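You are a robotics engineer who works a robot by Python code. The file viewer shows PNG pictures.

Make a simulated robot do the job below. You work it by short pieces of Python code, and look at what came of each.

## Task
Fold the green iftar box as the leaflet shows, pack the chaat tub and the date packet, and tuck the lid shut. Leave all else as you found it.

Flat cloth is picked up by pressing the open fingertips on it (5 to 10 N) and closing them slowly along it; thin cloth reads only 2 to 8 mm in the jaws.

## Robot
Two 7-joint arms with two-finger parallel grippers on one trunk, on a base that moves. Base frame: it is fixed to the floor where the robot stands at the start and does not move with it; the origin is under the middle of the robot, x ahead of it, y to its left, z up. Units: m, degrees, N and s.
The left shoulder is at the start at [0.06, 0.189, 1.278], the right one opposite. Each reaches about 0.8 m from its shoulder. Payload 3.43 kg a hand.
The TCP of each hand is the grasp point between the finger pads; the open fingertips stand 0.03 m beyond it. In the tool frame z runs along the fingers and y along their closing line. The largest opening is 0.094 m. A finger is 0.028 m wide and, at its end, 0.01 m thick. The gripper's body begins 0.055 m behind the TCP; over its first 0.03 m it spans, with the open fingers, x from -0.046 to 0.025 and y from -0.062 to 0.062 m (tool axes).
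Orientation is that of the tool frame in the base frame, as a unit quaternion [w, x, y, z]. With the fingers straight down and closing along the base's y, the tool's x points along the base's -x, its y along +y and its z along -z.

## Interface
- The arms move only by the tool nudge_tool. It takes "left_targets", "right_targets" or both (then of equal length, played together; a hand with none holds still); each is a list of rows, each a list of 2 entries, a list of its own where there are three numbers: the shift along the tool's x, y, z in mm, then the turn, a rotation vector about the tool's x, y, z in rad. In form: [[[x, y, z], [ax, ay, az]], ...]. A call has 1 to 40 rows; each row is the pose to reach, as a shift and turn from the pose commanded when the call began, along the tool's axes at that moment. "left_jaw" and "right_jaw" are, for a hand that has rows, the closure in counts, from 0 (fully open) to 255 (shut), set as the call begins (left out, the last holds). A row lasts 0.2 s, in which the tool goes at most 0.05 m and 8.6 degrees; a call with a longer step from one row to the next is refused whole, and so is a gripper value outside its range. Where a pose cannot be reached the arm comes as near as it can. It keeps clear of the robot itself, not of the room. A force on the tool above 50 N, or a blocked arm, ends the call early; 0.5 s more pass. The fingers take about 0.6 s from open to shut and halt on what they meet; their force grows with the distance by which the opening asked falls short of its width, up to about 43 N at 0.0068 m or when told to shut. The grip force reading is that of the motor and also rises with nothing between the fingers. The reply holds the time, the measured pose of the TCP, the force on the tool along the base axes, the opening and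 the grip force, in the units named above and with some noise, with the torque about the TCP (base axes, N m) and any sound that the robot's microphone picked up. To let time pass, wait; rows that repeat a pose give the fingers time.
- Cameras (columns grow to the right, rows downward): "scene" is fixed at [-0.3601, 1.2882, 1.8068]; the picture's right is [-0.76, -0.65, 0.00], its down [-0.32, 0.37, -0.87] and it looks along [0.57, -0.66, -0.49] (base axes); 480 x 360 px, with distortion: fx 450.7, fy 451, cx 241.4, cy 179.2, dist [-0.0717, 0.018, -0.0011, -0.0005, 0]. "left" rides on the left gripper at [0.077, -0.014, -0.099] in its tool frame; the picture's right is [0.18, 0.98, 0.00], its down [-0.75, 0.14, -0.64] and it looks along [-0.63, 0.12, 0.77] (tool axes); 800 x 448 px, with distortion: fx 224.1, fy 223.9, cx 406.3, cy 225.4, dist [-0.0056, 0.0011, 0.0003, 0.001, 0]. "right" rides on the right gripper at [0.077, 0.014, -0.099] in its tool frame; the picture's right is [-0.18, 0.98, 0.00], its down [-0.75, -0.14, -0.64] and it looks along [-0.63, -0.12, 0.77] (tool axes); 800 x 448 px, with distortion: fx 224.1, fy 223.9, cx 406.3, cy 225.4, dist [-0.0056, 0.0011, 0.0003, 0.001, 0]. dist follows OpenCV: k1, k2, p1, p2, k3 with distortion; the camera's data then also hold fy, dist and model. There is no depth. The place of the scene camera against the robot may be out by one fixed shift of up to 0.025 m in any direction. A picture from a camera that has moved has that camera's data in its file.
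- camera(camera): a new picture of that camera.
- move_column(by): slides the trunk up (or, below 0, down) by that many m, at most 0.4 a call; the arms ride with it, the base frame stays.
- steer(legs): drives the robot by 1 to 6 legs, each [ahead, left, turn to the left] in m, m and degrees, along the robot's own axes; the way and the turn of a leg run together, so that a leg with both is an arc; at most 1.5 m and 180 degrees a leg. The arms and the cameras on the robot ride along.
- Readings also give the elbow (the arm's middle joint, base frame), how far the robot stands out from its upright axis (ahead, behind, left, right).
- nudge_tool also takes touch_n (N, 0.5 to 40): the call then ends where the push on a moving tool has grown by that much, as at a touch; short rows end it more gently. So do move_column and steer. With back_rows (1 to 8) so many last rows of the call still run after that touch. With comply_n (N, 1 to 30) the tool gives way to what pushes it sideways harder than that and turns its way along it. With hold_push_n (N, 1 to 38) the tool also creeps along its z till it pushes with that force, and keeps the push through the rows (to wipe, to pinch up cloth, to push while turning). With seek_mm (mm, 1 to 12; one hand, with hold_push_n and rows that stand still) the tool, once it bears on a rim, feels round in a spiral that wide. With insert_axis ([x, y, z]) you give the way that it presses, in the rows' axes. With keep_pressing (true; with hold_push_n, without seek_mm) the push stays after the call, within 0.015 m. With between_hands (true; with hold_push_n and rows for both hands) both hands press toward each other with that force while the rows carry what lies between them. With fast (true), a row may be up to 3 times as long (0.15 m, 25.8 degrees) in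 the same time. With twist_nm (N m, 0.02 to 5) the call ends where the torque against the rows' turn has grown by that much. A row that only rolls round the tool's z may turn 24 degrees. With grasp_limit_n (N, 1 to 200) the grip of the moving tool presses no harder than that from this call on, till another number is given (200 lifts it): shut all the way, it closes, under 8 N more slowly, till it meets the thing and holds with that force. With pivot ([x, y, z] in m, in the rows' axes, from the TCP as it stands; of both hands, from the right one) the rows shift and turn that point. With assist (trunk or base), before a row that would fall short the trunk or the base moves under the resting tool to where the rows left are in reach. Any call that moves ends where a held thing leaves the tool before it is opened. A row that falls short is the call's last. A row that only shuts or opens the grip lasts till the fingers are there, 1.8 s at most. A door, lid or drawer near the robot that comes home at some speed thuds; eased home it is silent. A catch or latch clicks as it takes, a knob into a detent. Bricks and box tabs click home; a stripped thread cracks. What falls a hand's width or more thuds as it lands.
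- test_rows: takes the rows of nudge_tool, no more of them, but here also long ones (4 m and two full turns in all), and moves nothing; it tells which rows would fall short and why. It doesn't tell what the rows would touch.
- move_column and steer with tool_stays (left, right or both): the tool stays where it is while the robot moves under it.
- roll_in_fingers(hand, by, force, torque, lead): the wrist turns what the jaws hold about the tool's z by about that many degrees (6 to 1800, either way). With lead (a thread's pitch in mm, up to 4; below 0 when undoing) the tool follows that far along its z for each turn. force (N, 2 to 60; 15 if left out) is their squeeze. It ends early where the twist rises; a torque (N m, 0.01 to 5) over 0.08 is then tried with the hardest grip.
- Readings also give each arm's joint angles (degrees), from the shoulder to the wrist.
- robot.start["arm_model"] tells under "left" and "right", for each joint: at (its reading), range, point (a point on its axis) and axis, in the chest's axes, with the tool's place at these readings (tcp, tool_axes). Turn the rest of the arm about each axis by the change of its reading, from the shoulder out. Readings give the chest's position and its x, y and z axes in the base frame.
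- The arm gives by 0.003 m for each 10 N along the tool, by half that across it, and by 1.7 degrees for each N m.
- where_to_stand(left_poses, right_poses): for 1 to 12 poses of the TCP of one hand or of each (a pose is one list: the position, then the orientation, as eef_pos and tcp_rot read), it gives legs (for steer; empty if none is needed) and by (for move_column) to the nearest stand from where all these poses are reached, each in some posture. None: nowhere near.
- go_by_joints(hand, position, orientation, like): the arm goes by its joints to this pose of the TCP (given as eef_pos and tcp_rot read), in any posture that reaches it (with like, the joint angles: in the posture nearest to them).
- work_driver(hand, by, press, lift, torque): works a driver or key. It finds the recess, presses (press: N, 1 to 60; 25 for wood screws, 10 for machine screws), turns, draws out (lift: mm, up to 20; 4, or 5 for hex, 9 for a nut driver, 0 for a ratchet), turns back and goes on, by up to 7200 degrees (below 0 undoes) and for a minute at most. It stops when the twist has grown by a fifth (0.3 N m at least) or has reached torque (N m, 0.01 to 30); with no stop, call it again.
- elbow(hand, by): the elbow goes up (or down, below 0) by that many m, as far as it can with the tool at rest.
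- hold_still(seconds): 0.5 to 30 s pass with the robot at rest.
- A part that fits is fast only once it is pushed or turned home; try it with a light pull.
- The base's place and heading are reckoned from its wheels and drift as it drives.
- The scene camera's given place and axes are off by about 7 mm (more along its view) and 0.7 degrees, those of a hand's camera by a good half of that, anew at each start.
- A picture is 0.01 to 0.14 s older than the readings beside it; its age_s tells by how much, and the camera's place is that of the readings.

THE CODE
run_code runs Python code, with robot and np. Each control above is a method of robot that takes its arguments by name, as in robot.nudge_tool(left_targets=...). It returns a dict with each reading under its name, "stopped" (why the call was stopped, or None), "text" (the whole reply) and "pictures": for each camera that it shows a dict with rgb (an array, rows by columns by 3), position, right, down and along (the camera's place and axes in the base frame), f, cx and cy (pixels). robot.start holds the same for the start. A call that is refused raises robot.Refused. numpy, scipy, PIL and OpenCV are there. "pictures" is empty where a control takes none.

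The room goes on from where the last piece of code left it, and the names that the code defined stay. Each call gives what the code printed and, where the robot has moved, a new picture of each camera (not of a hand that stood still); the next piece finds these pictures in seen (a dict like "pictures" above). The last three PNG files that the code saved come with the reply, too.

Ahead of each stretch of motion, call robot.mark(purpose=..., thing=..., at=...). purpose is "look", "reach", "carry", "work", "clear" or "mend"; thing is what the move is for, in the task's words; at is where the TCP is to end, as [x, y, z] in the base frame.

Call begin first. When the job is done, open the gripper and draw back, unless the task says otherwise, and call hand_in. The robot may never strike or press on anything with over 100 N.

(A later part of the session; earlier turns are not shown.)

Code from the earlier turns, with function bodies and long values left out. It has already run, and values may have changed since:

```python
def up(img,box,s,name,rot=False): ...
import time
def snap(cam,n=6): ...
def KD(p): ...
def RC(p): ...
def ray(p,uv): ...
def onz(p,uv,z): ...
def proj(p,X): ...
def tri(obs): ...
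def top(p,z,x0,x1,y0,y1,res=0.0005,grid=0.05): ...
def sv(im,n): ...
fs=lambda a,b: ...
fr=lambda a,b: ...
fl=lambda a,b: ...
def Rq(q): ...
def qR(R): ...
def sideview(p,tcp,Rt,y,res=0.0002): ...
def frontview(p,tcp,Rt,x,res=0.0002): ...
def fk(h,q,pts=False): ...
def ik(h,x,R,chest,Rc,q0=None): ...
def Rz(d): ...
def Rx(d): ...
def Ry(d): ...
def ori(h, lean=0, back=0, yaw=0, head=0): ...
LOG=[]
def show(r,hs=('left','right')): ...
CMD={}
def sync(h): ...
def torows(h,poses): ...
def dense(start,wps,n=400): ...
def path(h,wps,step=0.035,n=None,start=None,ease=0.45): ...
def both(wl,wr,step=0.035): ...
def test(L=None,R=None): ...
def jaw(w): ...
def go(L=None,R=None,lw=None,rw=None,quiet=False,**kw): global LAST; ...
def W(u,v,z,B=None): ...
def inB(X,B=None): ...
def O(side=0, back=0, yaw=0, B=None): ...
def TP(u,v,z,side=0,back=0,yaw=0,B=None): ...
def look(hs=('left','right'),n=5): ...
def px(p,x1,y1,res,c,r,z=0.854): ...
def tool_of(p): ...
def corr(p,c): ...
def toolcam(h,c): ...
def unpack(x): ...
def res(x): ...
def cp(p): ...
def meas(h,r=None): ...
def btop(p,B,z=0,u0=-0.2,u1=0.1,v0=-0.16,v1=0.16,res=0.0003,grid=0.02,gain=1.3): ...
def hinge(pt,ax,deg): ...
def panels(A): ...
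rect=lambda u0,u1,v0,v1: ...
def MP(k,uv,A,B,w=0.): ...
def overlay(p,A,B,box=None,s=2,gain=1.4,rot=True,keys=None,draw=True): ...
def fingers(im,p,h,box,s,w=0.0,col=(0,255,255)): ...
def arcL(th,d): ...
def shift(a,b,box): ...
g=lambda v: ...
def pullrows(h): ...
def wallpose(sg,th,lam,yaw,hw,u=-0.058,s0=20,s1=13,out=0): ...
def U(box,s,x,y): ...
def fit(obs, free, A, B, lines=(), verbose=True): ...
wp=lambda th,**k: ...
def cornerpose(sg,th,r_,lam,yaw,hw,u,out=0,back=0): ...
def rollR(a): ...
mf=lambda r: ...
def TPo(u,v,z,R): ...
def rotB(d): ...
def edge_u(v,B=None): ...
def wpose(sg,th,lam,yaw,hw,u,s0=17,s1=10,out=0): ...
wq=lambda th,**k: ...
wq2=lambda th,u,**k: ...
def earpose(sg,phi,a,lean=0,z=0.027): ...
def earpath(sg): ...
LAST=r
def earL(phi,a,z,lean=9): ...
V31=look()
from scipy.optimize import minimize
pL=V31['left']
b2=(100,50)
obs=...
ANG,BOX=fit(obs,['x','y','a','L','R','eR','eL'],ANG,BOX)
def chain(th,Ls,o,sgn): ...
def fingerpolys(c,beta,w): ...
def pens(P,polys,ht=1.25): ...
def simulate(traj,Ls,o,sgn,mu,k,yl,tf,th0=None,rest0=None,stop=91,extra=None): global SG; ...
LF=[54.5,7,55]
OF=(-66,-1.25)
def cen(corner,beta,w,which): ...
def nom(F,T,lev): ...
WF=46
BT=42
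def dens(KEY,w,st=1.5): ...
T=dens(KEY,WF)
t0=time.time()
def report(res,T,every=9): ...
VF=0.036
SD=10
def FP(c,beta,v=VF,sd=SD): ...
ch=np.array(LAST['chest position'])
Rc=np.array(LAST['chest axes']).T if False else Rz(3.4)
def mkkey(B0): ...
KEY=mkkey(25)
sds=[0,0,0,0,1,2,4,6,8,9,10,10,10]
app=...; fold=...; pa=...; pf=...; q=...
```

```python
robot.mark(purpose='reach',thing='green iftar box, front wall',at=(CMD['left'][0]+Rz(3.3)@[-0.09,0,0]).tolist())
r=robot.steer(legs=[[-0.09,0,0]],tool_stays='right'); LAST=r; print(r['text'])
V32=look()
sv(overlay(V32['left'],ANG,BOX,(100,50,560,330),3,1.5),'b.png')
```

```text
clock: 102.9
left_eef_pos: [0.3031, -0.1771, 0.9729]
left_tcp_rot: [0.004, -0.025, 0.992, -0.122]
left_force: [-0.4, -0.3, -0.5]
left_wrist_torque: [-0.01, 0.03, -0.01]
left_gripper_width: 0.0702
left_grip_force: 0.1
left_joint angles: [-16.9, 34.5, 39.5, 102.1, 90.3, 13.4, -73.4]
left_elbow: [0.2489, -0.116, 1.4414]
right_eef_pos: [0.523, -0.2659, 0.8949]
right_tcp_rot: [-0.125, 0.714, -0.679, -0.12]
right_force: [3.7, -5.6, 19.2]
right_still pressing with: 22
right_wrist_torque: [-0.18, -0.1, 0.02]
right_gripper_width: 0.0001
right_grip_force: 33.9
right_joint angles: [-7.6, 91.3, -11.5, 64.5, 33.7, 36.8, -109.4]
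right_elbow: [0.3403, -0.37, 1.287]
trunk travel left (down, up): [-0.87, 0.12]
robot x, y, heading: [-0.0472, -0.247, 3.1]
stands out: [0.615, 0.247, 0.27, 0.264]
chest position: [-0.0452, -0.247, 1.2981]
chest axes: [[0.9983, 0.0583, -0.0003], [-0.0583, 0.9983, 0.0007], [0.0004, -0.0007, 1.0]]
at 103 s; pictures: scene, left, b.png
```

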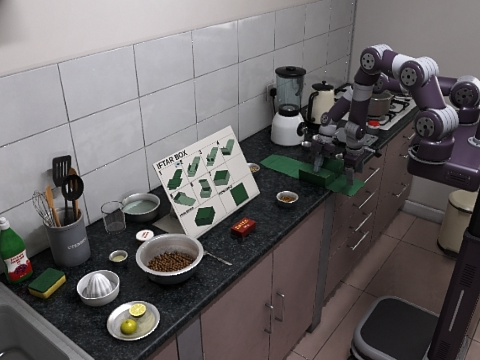

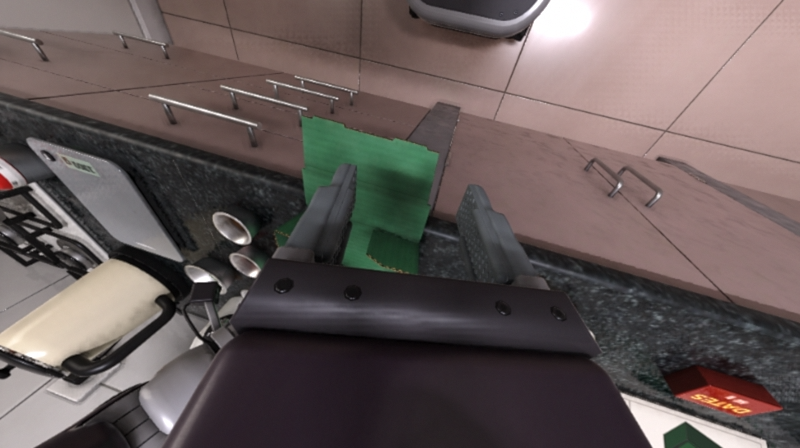

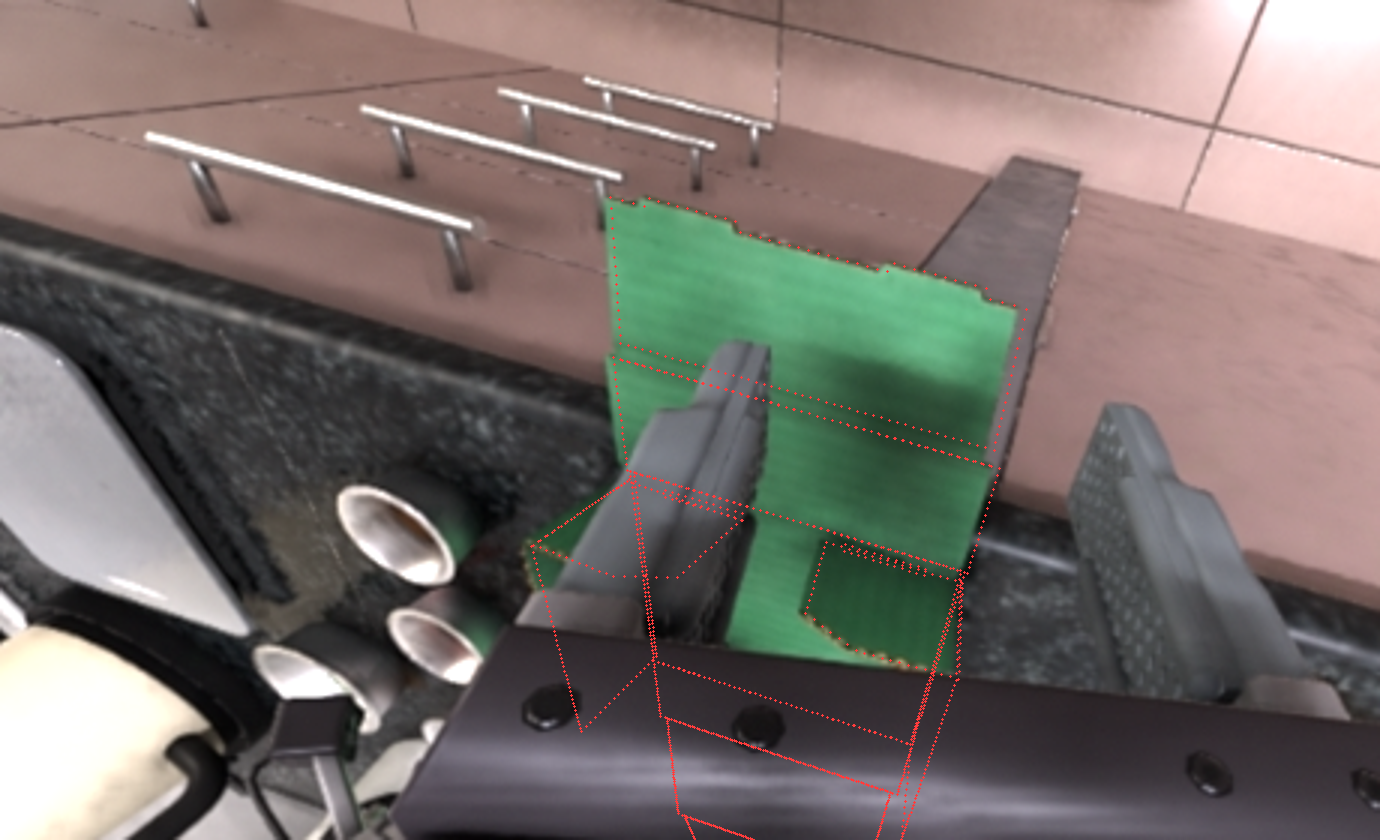

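```python
BOX['c']=BOX['c']+[0,-0.0015]
sync('left'); print(inB(CMD['left'][0]+CMD['left'][1][:,2]*0.03))
for app in ([TP(-0.205,0.045,0.055,2,3,-40),FP((-220,10),18,sd=-1),FP(KEY[0][0]+[-4,0],25,sd=0)],):
    pa=path('left',app,step=0.042); fold=[FP(c,b,sd=s_) for (c,b),s_ in zip(KEY,sds)]
    pf=path('left',fold,start=pa[-1],step=0.03); print(len(pa),len(pf))
    test(pa); test(pa+pf[:40-len(pa)])
    q=LAST['left_joint angles']; out=[]; ch=np.array(LAST['chest position'])
    for p,R in pa+pf:
        q,e=ik('left',p,R,ch,Rc,q); out.append((q.round(0).astype(int).tolist(),round(e,1)))
    for o in out[::3]: print(o)
for p,R in pa:
    print([(inB(p+R@[0,y,0.03])*1000).round(0).tolist() for y in (-0.033,0.033)])
```

```text
[-0.18003125  0.06008586  0.0813438 ]
18 19
every row is in reach
every row is in reach
([-18, 35, 39, 102, 89, 12, -74], np.float64(0.0))
([-23, 34, 42, 100, 86, 8, -80], np.float64(0.0))
([-30, 33, 48, 96, 81, 2, -87], np.float64(0.0))
([-36, 26, 62, 87, 72, -5, -92], np.float64(0.0))
([-41, 22, 74, 80, 61, -11, -95], np.float64(0.0))
([-45, 25, 83, 71, 50, -18, -96], np.float64(0.0))
([-45, 33, 88, 59, 45, -26, -90], np.float64(0.0))
([-45, 21, 89, 68, 45, -31, -92], np.float64(0.0))
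([-34, 17, 90, 64, 30, -34, -90], np.float64(0.0))
([-25, 24, 84, 54, 15, -21, -85], np.float64(0.0))
([-21, 36, 59, 67, -19, -6, -52], np.float64(0.0))
([-18, 71, -7, 101, -119, -8, 47], np.float64(0.0))
([-17, 77, -11, 92, -153, -22, 82], np.float64(0.0))
[[-185.0, 26.0, 87.0], [-181.0, 90.0, 72.0]]
[[-190.0, 24.0, 84.0], [-181.0, 88.0, 70.0]]
[[-196.0, 22.0, 80.0], [-182.0, 86.0, 69.0]]
[[-203.0, 21.0, 75.0], [-182.0, 83.0, 66.0]]
[[-209.0, 19.0, 70.0], [-183.0, 80.0, 64.0]]
[[-216.0, 19.0, 65.0], [-183.0, 76.0, 61.0]]
[[-223.0, 19.0, 59.0], [-184.0, 72.0, 57.0]]
[[-228.0, 20.0, 52.0], [-184.0, 69.0, 54.0]]
[[-234.0, 21.0, 47.0], [-184.0, 65.0, 51.0]]
[[-239.0, 23.0, 42.0], [-185.0, 60.0, 49.0]]
[[-244.0, 25.0, 36.0], [-186.0, 55.0, 46.0]]
[[-248.0, 27.0, 30.0], [-187.0, 50.0, 43.0]]
[[-250.0, 29.0, 23.0], [-188.0, 46.0, 39.0]]
[[-252.0, 32.0, 15.0], [-189.0, 42.0, 33.0]]
[[-252.0, 34.0, 7.0], [-189.0, 38.0, 26.0]]
[[-250.0, 36.0, -5.0], [-188.0, 36.0, 16.0]]
[[-243.0, 36.0, -31.0], [-182.0, 36.0, -6.0]]
[[-238.0, 36.0, -52.0], [-178.0, 36.0, -24.0]]
at 103 s; pictures: scene
```

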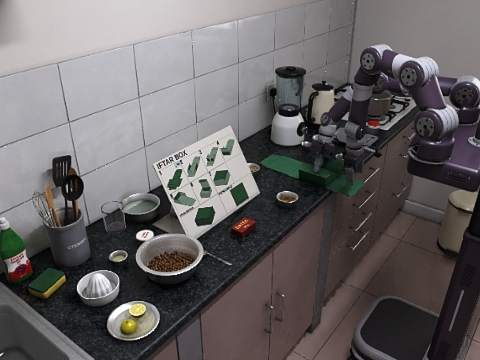

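```python
app=[TP(-0.207,0.045,0.055,2,3,-40),FP((-226,14),17,sd=-1),FP((-222,-12),23,sd=0),FP(KEY[0][0]+[-4,0],25,sd=0)]
pa=path('left',app,step=0.042)
print([(inB(p+R@[0,0.033,0.03])*1000).round(0).tolist() for p,R in pa[-5:]])
test(pa)
robot.mark(purpose='reach',thing='green iftar box, front wall',at=pa[-1][0].tolist())
r=go(pa,lw=WF/1000); print(r['right_force'])
V33=look()
sv(overlay(V33['left'],ANG,BOX,(250,50,800,380),2.5,1.5),'b.png')
```

```text
[[-194.0, 41.0, 33.0], [-195.0, 37.0, 26.0], [-193.0, 36.0, 14.0], [-189.0, 36.0, -7.0], [-178.0, 36.0, -24.0]]
every row is in reach
t 107.0 stopped: None
left [0.2628, -0.2116, 0.8521] F [-0.6, 0.2, -0.7] T [-0.01, 0.03, 0.0] w 0.0462 g 0.1 q [-45.8, 36.6, 84.8, 60.7, 42.4, -26.1, -86.7]
  err mm [-1.7  1.3 -1.6] deg [-0.   0.5 -0.2]
  >> left joints allow a turn about the tool's z of: [100.0, -260.0]
[3.0, -3.9, 21.9]
at 107 s; pictures: scene, left, b.png
```

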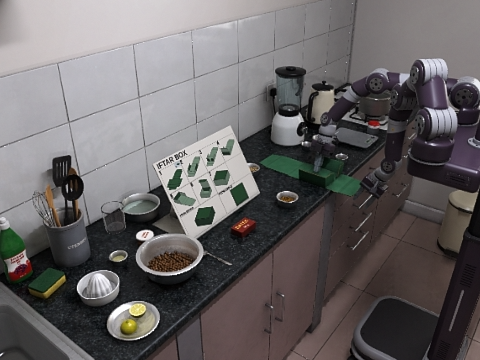

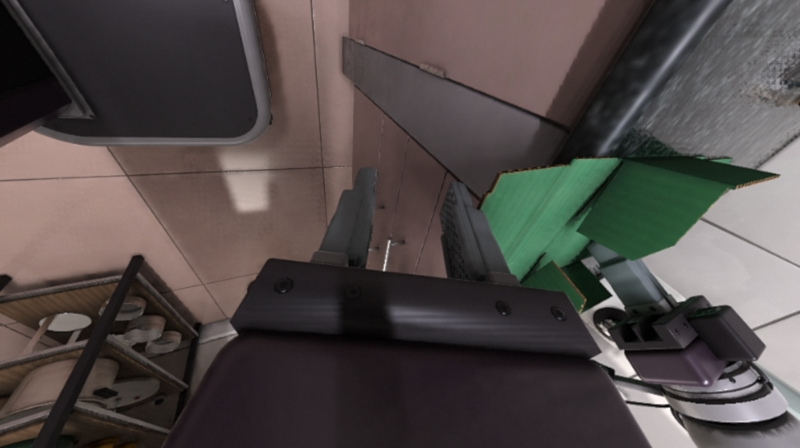

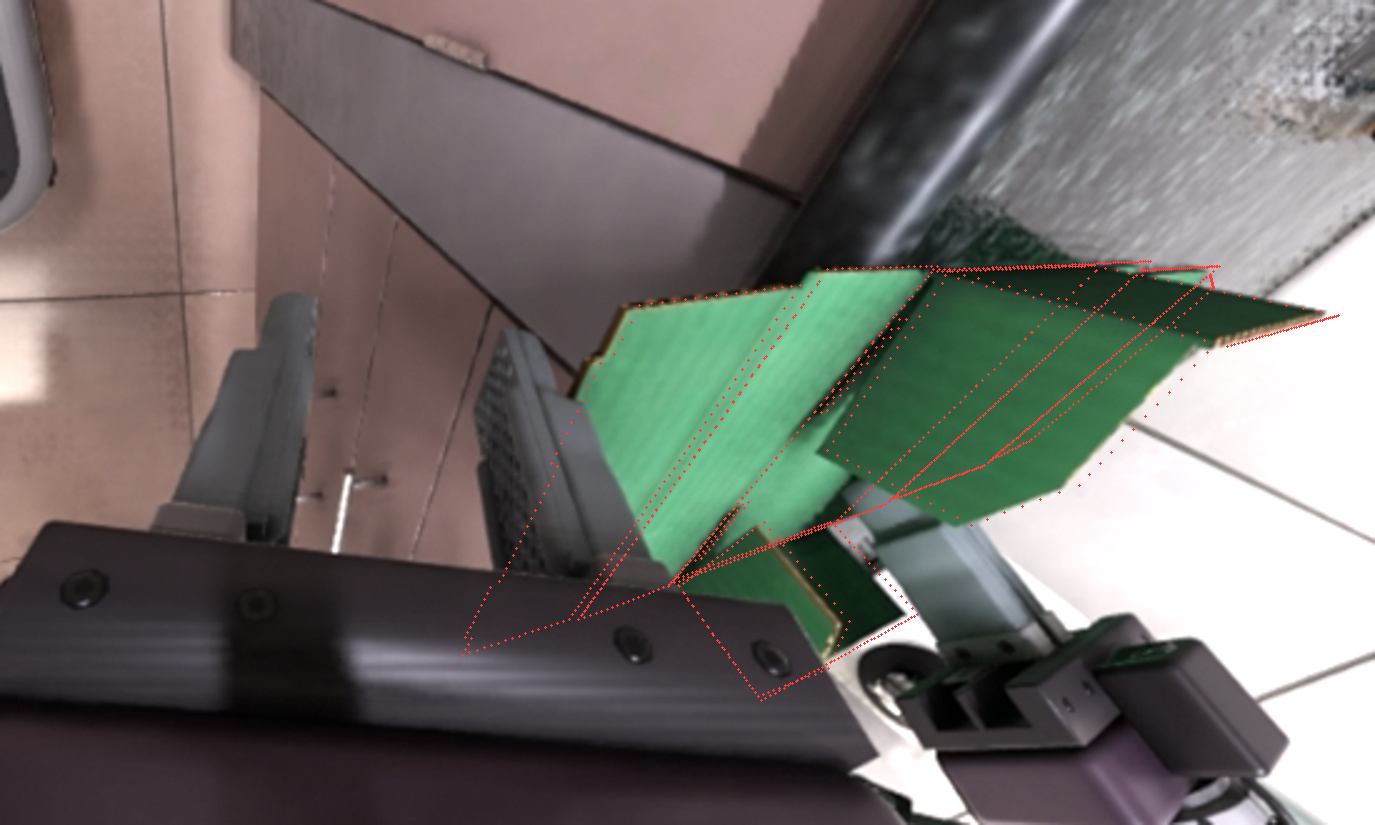

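```python
BOX['c']=BOX['c']+[-0.001,0]
sync('left')
fold=[FP(c,b,sd=s_) for (c,b),s_ in zip(KEY,sds)]
pf=path('left',fold[:9],step=0.018); print(len(pf)); test(pf)
robot.mark(purpose='work',thing='green iftar box, front wall',at=pf[-1][0].tolist())
r=go(pf); print(r['right_force'])
V34=look()
ANG.update(F=86,S=30,I=23,eL=86,eR=86)
sv(overlay(V34['left'],ANG,BOX,(250,50,800,380),2.5,1.5),'b.png')
sv(overlay(V34['right'],ANG,BOX,(400,0,800,350),3,1.5),'a.png')
```

```text
14
every row is in reach
t 110.2 stopped: None
left [0.3976, -0.1992, 0.9502] F [-5.1, -0.8, -0.3] T [-0.04, 0.02, 0.02] w 0.0456 g 0.1 q [-28.7, 25.9, 81.0, 64.6, 20.0, -34.8, -85.3]
  err mm [-1.6  1.   0.7] deg [-0.2 -0.2  0.3]
  >> left joints allow a turn about the tool's z of: [90.0, -260.0]
[3.5, -2.8, 21.4]
at 110 s; pictures: scene, left, b.png, a.png
```

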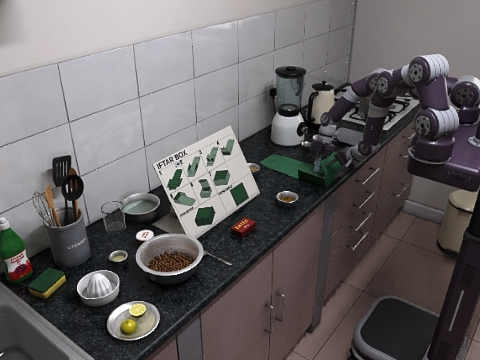

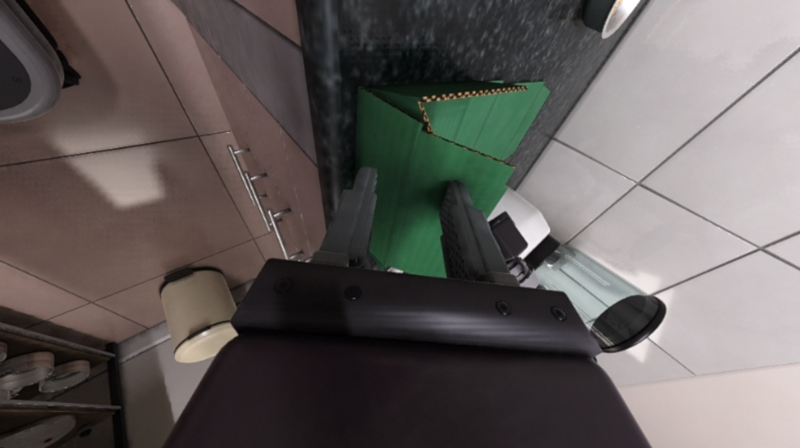

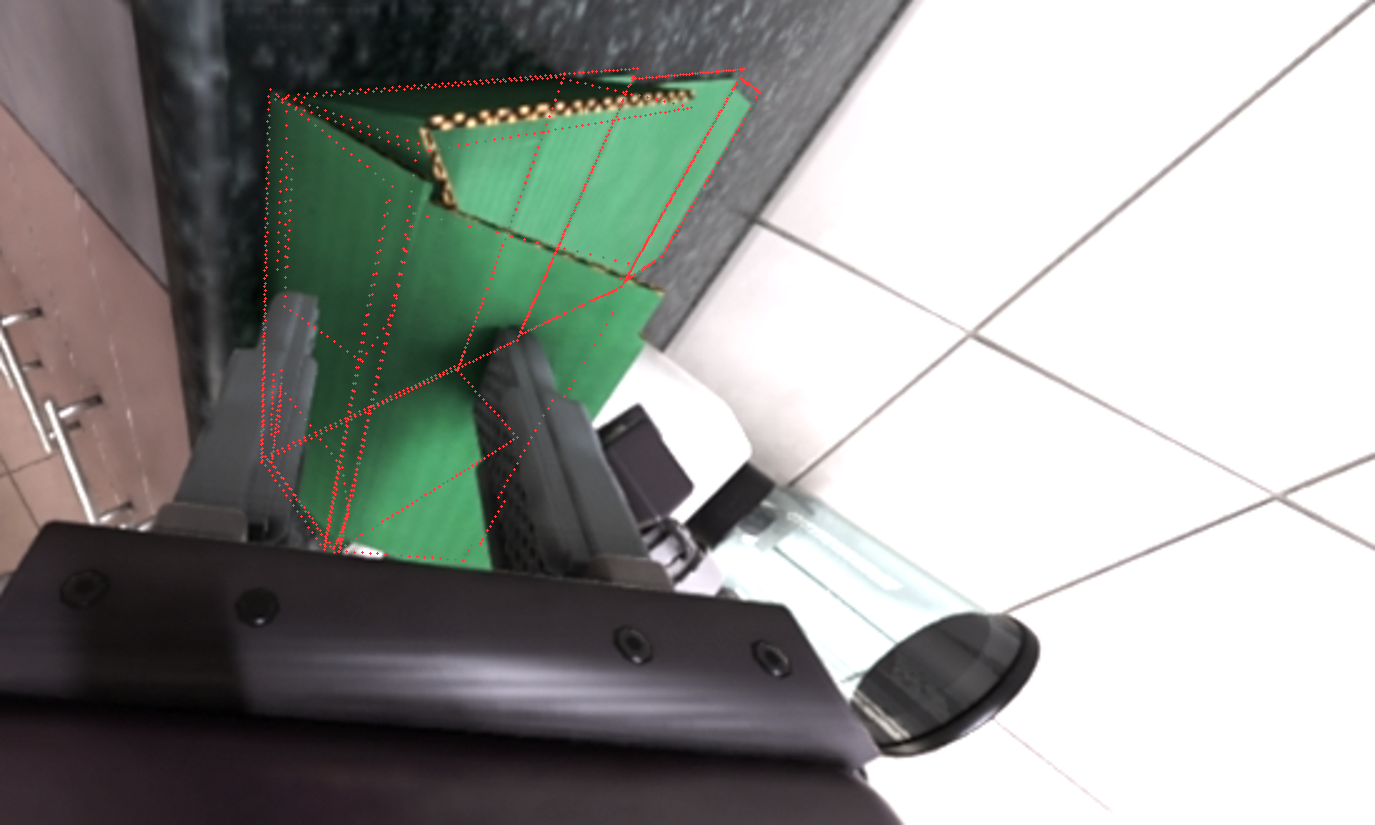

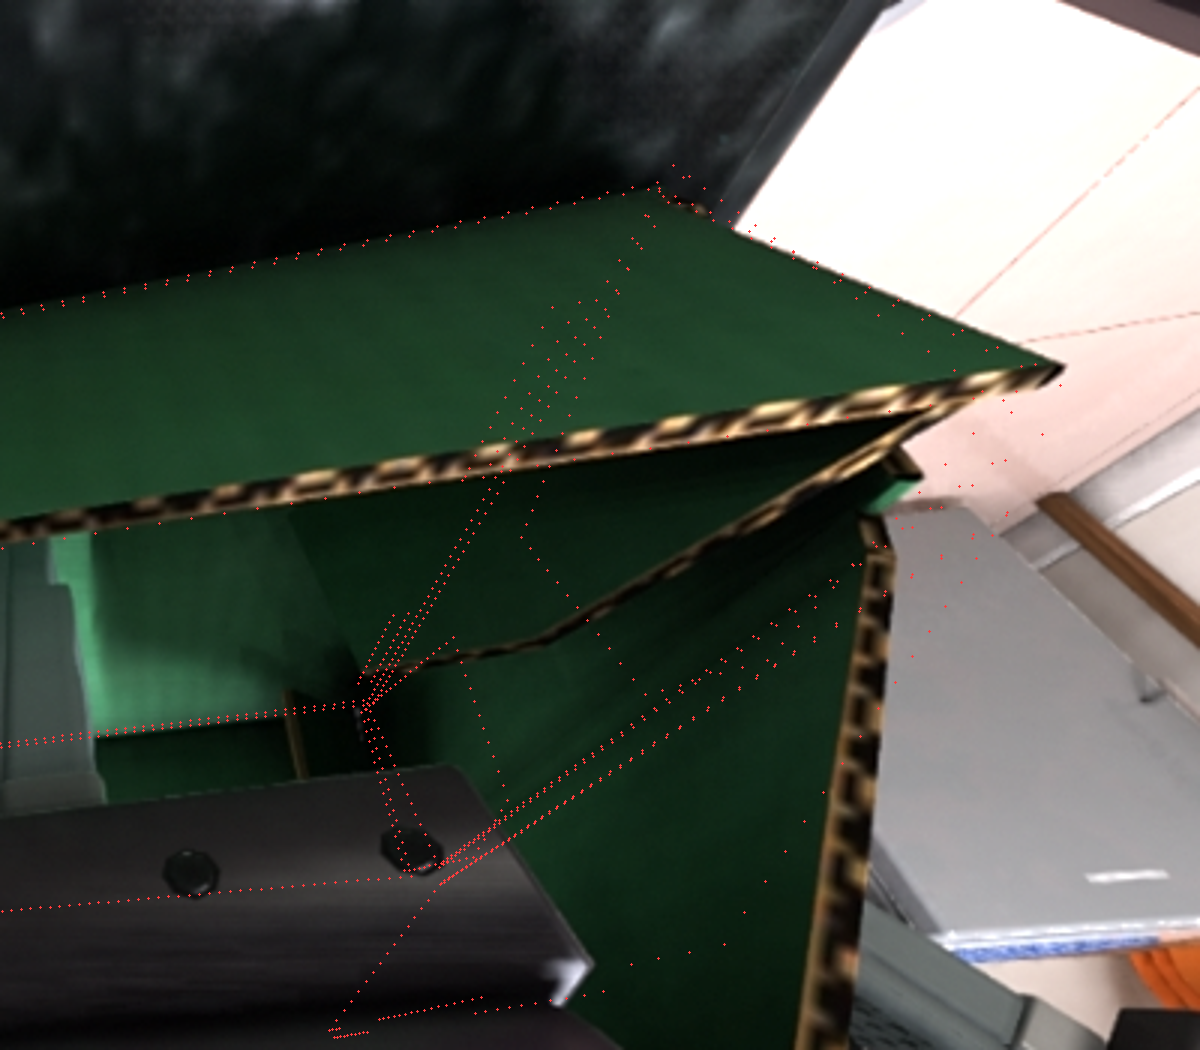

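```python
pL=V34['left'];pR=V34['right'];b1=(250,50);b2=(400,0)
obs=[(pL,'F',(-122,77.7,-2.5),U(b1,2.5,429,180)),(pL,'I',(-180.3,71,-2),U(b1,2.5,662,293)),(pL,'I',(-180.3,59,-2),U(b1,2.5,641,336)),(pL,'L',(-63,132,-1.2),U(b1,2.5,425,126)),(pL,'L',(64.3,132,-1.2),U(b1,2.5,693,95)),(pL,'F',(-66,77.7,-2),U(b1,2.5,272,93)),
(pR,'R',(-63.5,-132,-1.2),U(b2,3,1058,375)),(pR,'F',(-122,-77.7,-2.5),U(b2,3,920,477)),(pR,'I',(-127.5,-73.7,-1.2),U(b2,3,880,555)),(pR,'eR',(-102,-130.3,-1.2),U(b2,3,545,641))]
lines=[(pR,'I',(-127.5,-73.7,-1.2),(-180.3,-71,-1.2),U(b2,3,826,1000)),(pL,'eL',(-63,130.3,-1.2),(-102,130.3,-1.2),U(b1,2.5,448,200)),(pR,'R',(-63,-132,-1.2),(64,-132,-1.2),U(b2,3,20,527))]
ANG,BOX=fit(obs,['x','y','a','L','R','eR','eL','F','S','I'],ANG,BOX,lines)
t,R=meas('left'); print([(inB(t+R@[0,y,0.03])*1000).round(1).tolist() for y in (-0.023,0.023,0.033)])
sv(overlay(V34['left'],ANG,BOX,(330,60,600,300),4.5,1.5),'b.png')
sv(overlay(V34['right'],ANG,BOX,(400,0,800,448),2.5,1.8),'a.png')
up(seen['scene']['rgb'],(280,125,380,200),11,'c.png')
```

```text
{'x': 488.3, 'y': -235.7, 'a': 3.0, 'L': 77.8, 'R': 79.8, 'eR': 133.3, 'eL': 122.1, 'F': 97.1, 'S': 9.6, 'I': 15.8} res [ 0.5 -0.4  2.  -1.9 -0.4 -2.2  1.2  0.9  2.5 -0.8 -0.7 -2.5 -0.6 -0.8
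 -0.  -3.3  0.  -4.5  0.8 -1.6  1.2  0.   1.8]
[[-83.7, 36.3, 48.1], [-49.6, 36.7, 78.9], [-42.2, 36.8, 85.6]]
at 110 s; pictures: b.png, a.png, c.png
```

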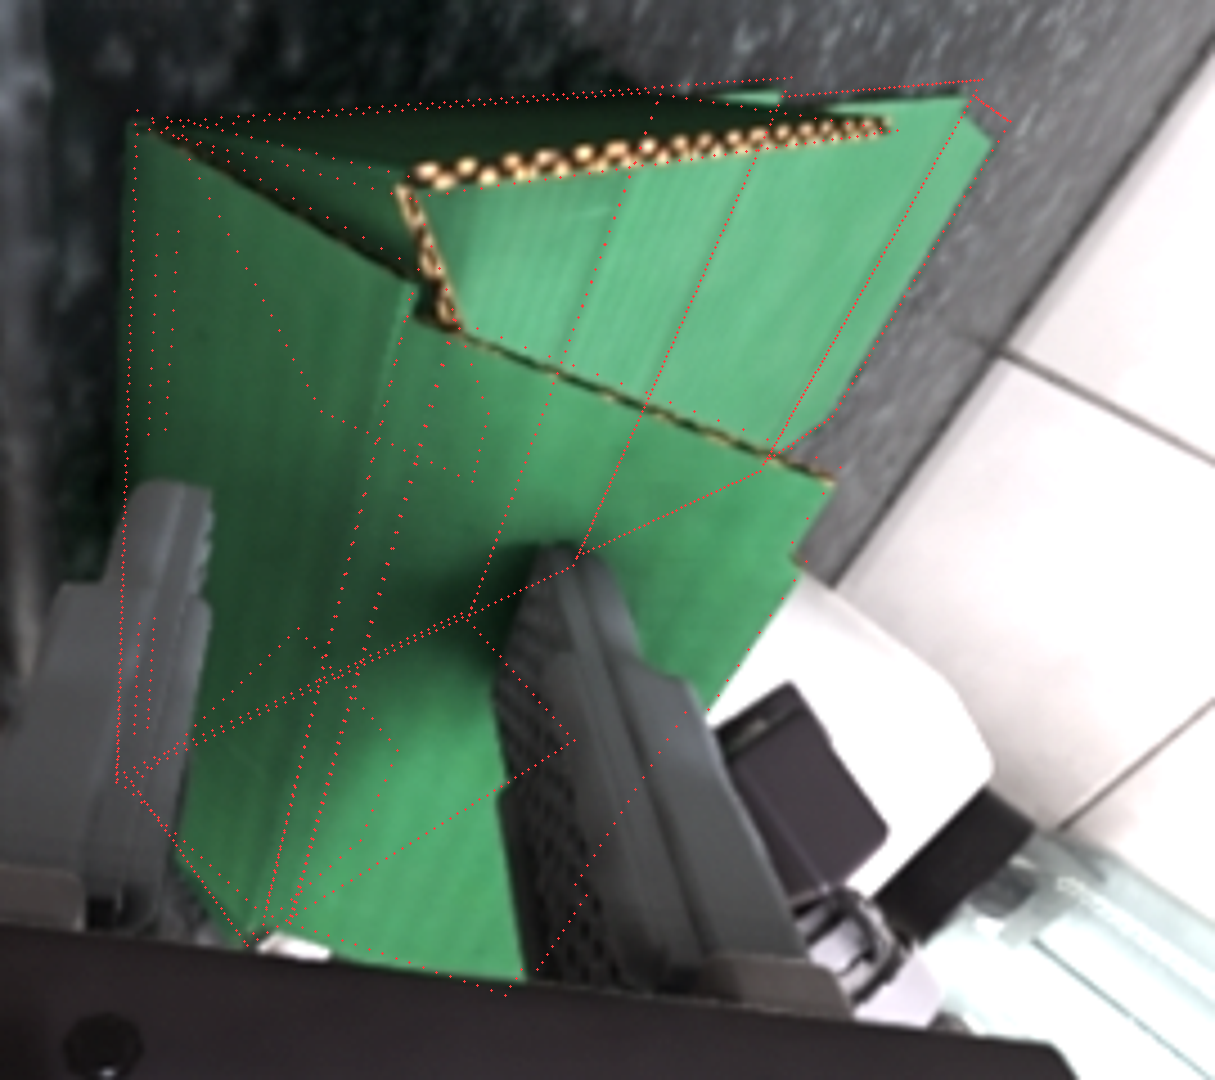

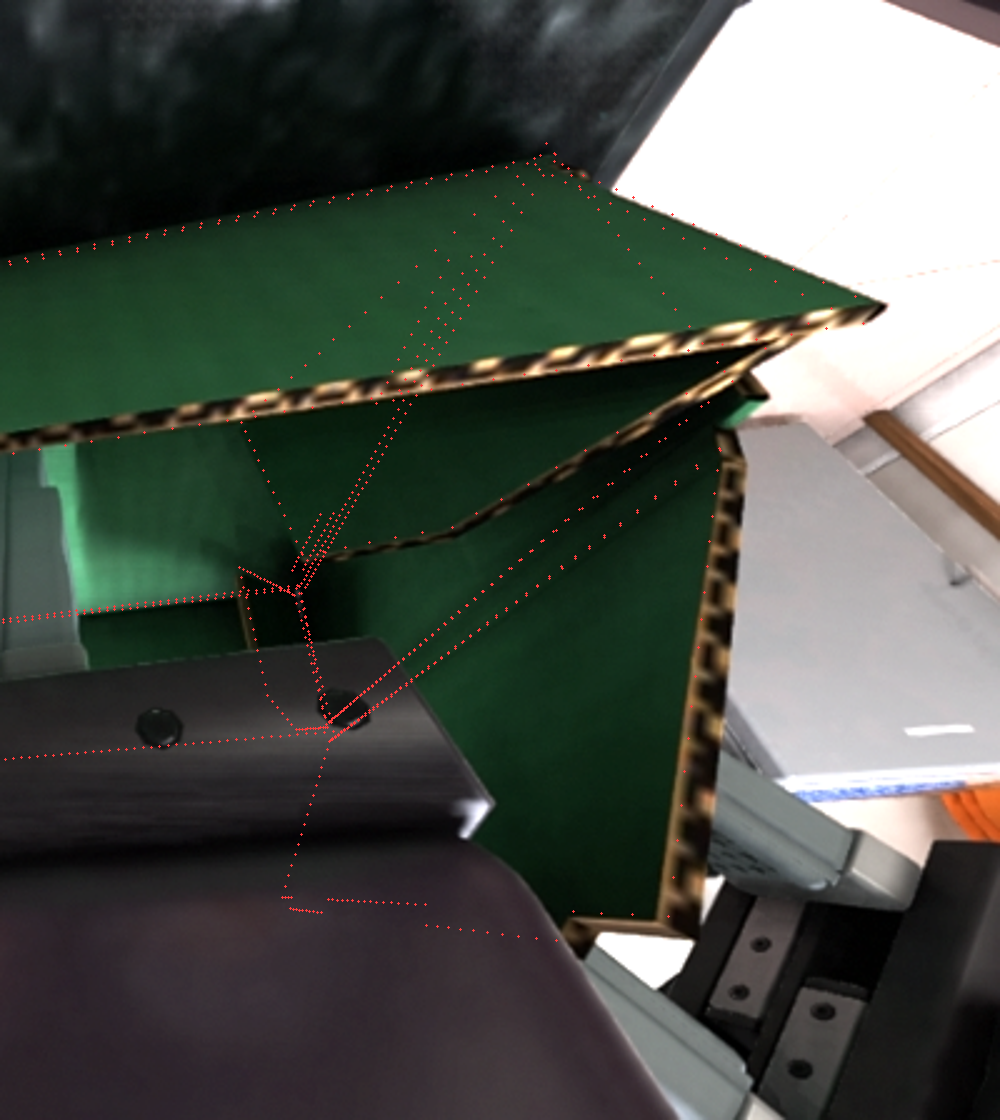

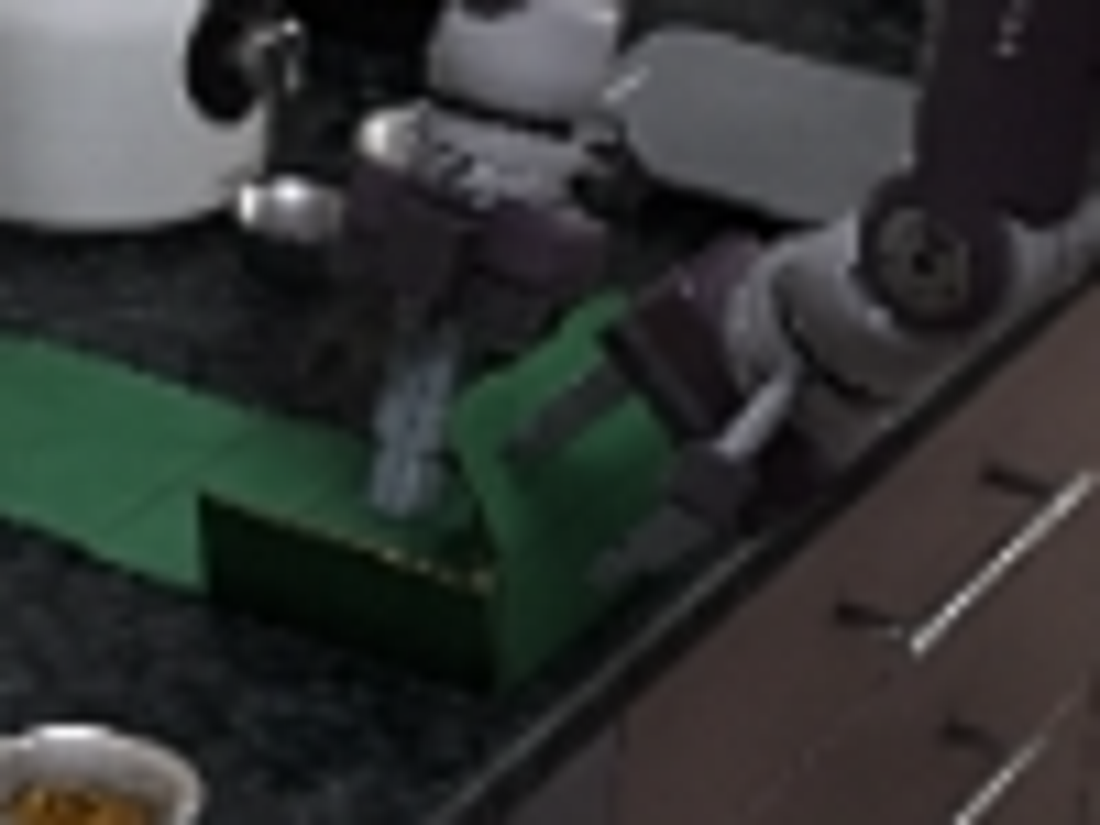

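```python
sync('left')
def FC(pt,beta,which,w=WF,sd=10): return FP(cen(pt,beta,w,which),beta,sd=sd)
wl=[FC((-52,92),41,'back',sd=8),FC((-57,104),40,'back',sd=9),FC((-45,102.5),38,'back'),FC((-34,97.5),36,'back'),FC((-27,90.5),34,'back'),FC((-32.2,78.6),32,'pad'),FC((-31.5,72.9),32,'pad')]
pf=path('left',wl,step=0.011); print(len(pf)); test(pf)
robot.mark(purpose='work',thing='green iftar box, inner wall',at=pf[-1][0].tolist())
r=go(pf+[pf[-1]]*2); mf(r)
V35=look()
ANG.update(F=89,S=32,I=38,eL=88,eR=104)
sv(overlay(V35['left'],ANG,BOX,(330,60,600,300),4.5,1.5),'b.png')
sv(overlay(V35['right'],ANG,BOX,(400,0,800,448),2.5,1.8),'a.png')
```

```text
10
every row is in reach
t 112.8 stopped: None
left [0.4186, -0.1986, 0.9562] F [-5.7, -1.5, 12.2] T [0.08, -0.39, 0.01] w 0.0466 g 1.3 q [-23.8, 26.2, 75.4, 63.0, 9.3, -19.1, -80.0]
  err mm [ 0.7 -1.2  4.9] deg [ 0.2 -1.4 -0.6]
  >> left joints allow a turn about the tool's z of: [90.0, -260.0]
['left_mean force: [-6.31, -1.86, 13.03]', 'right_mean force: [7.15, -2.64, 20.27]']
at 113 s; pictures: scene, left, b.png, a.png
```

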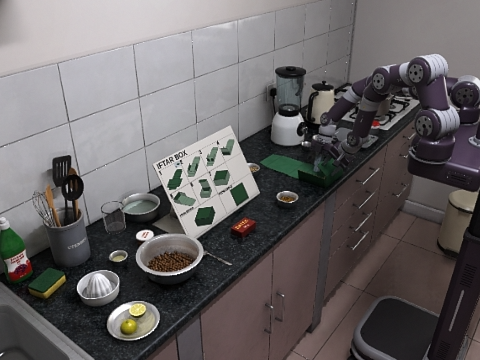

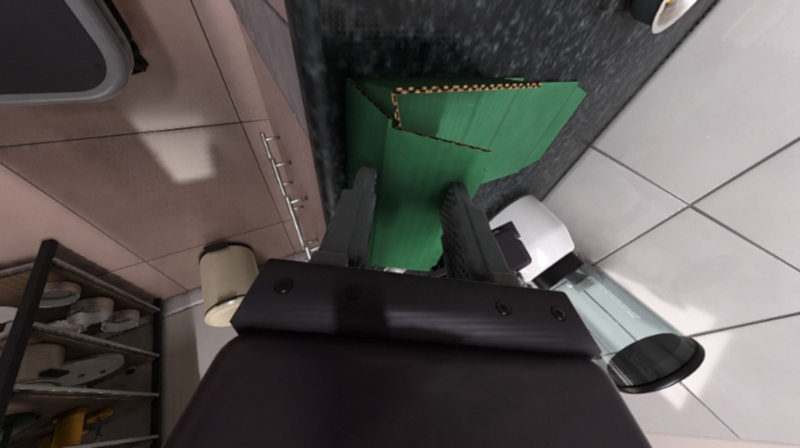

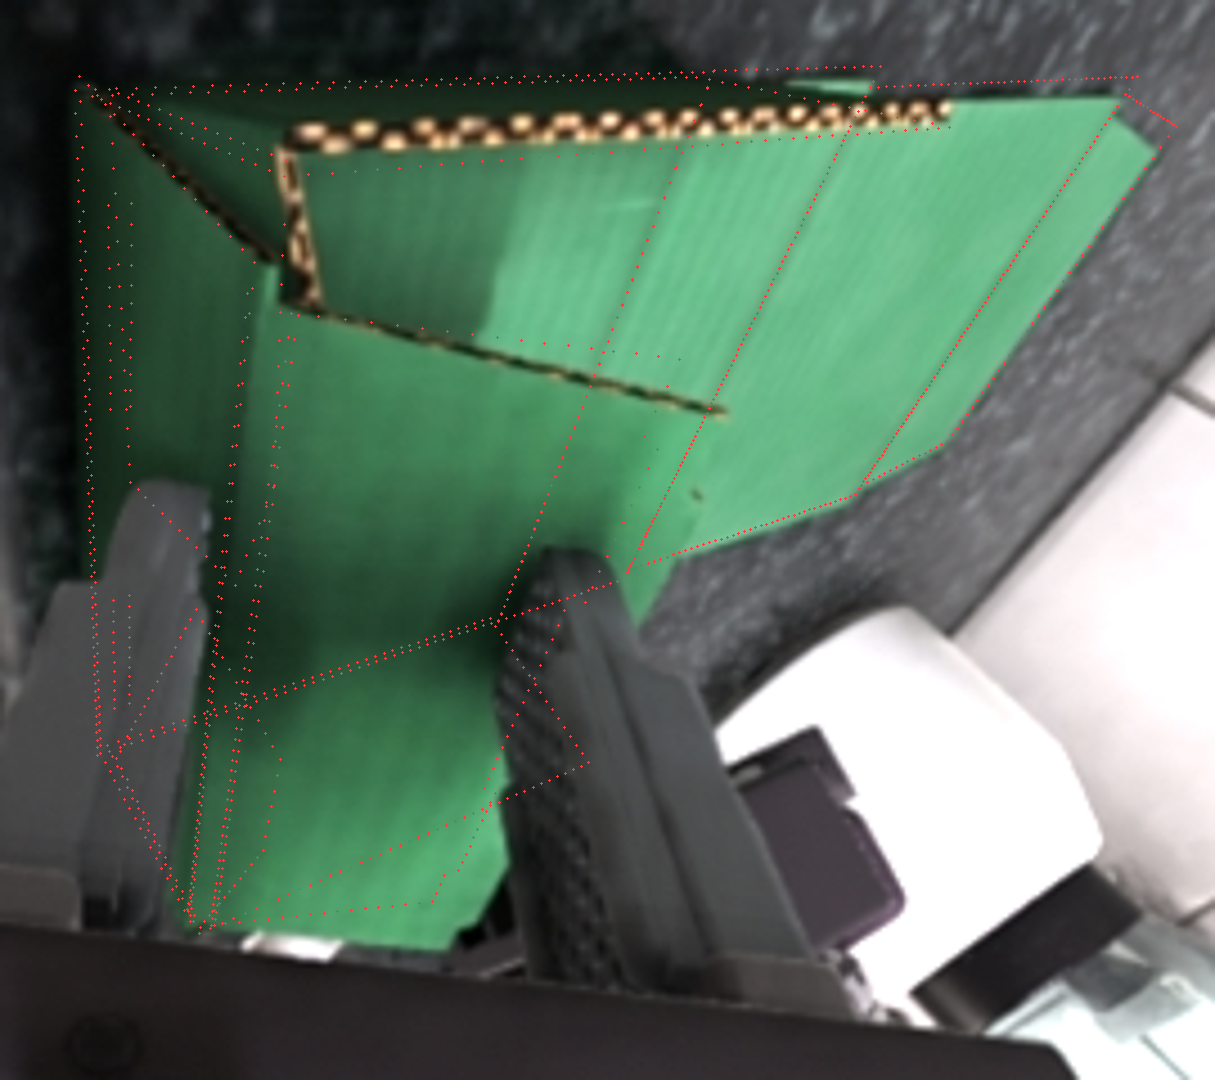

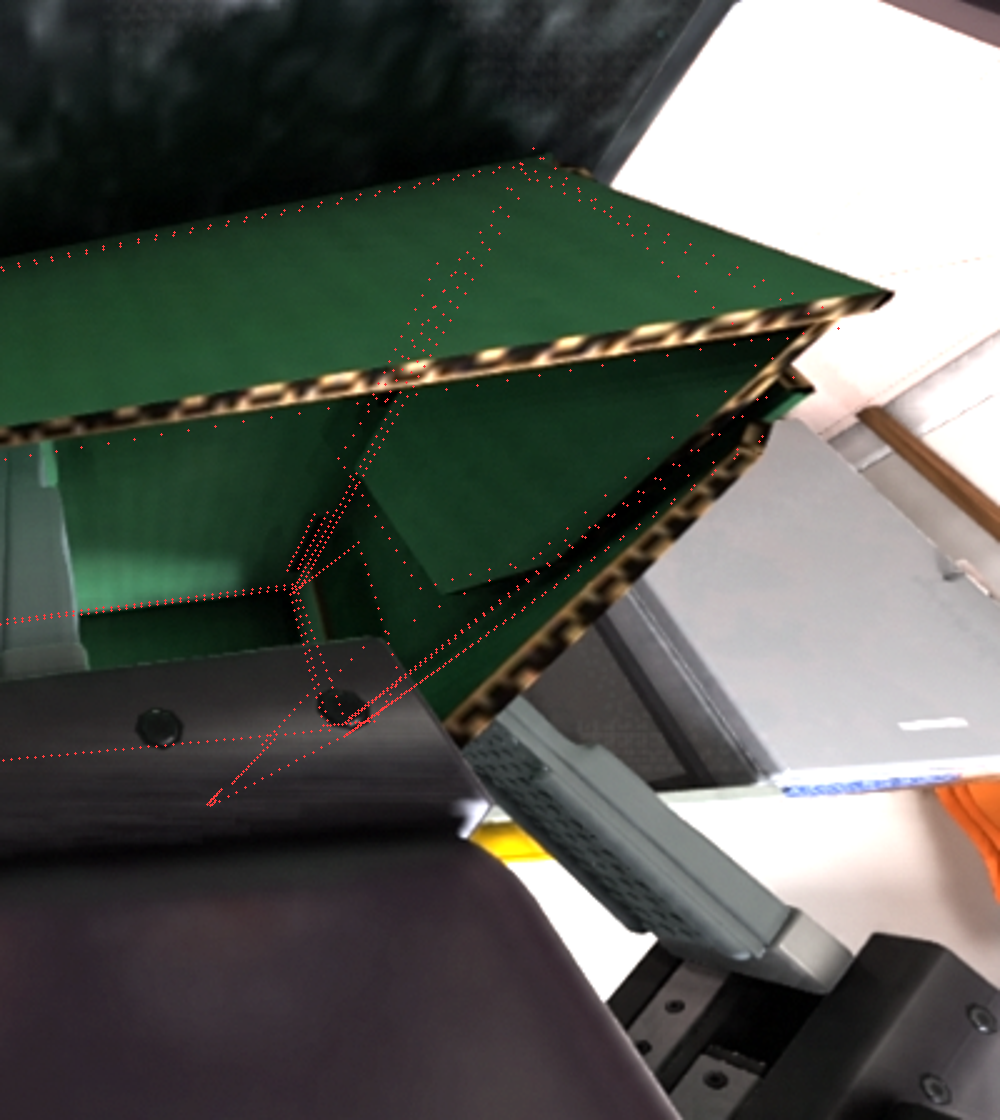

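```python
for l in LOG[-3:]: print(l['right_force'],l['right_wrist_torque'],l['left_force'],l['left_wrist_torque'])
pL=V35['left'];pR=V35['right'];b1=(330,60);b2=(400,0)
obs=[(pL,'F',(-122,77.7,-2.5),U(b1,4.5,275,266)),(pL,'I',(-180.3,71,-2),U(b1,4.5,728,413)),(pL,'L',(-63,132,-1.2),U(b1,4.5,288,142)),(pL,'L',(64.3,132,-1.2),U(b1,4.5,950,112)),(pL,'F',(-66,77.7,-2),U(b1,4.5,78,92)),
(pR,'R',(-63.5,-132,-1.2),U(b2,2.5,886,300)),(pR,'F',(-122,-77.7,-2.5),U(b2,2.5,813,390)),(pR,'I',(-127.5,-73.7,-1.2),U(b2,2.5,755,447)),(pR,'eR',(-122.7,-120,0),U(b2,2.5,443,595)),(pR,'eR',(-122.7,-80,0),U(b2,2.5,362,482))]
lines=[(pR,'I',(-127.5,-73.7,-1.2),(-180.3,-71,-1.2),U(b2,2.5,470,718)),(pL,'eL',(-63,130.3,-1.2),(-102,130.3,-1.2),U(b1,4.5,309,295)),(pR,'R',(-63,-132,-1.2),(64,-132,-1.2),U(b2,2.5,20,435))]
ANG,BOX=fit(obs,['x','y','a','L','R','eR','eL','F','S','I'],ANG,BOX,lines)
t,R=meas('left'); print([(inB(t+R@[0.0132,y,0.03])*1000).round(1).tolist() for y in (-0.023,0.023,0.033)])
t,R=meas('right')
X=MP('I',[(-180.3,-71),(-183.3,-57),(-183.3,-27),(-180.3,0),(-183.3,27)],ANG,BOX); print((inB(X)*1000).round(0)); print(((X-t)@R*1000).round(0))
sv(overlay(V35['right'],ANG,BOX,(400,0,800,448),2.5,1.8),'a.png')
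up(np.clip(V35['left']['rgb']*2.0,0,255).astype(np.uint8),(400,170,570,300),7,'b.png')
up(snap('scene')['rgb'],(295,130,365,190),16,'c.png')
```

```text
[3.0, -3.9, 21.9] [-0.21, -0.09, 0.02] [-0.6, 0.2, -0.7] [-0.01, 0.03, 0.0]
[3.5, -2.8, 21.4] [-0.2, -0.08, -0.01] [-5.1, -0.8, -0.3] [-0.04, 0.02, 0.02]
[6.7, -3.7, 22.1] [-0.18, 0.25, 0.03] [-5.7, -1.5, 12.2] [0.08, -0.39, 0.01]
{'x': 487.8, 'y': -236.2, 'a': 2.1, 'L': 76.0, 'R': 78.2, 'eR': 101.1, 'eL': 102.8, 'F': 92.0, 'S': 30.5, 'I': 24.3} res [-1.5 -0.6 -0.2 -0.2  0.7 -0.2  1.   0.8 -1.8 -4.3 -0.1  0.2 -0.5 -1.
 -0.  -0.1  1.2 -1.6 -2.1 -7.8  0.1  0.  -0.9]
[[-69.0, 47.3, 53.3], [-30.6, 47.4, 78.6], [-22.2, 47.4, 84.1]]
[[-15. -71.  87.]
 [-13. -57.  89.]
 [-13. -27.  89.]
 [-15.  -0.  87.]
 [-13.  27.  89.]]
[[ 17.  49. -65.]
 [  3.  46. -62.]
 [-25.  46. -51.]
 [-50.  48. -41.]
 [-76.  45. -33.]]
at 113 s; pictures: a.png, b.png, c.png
```

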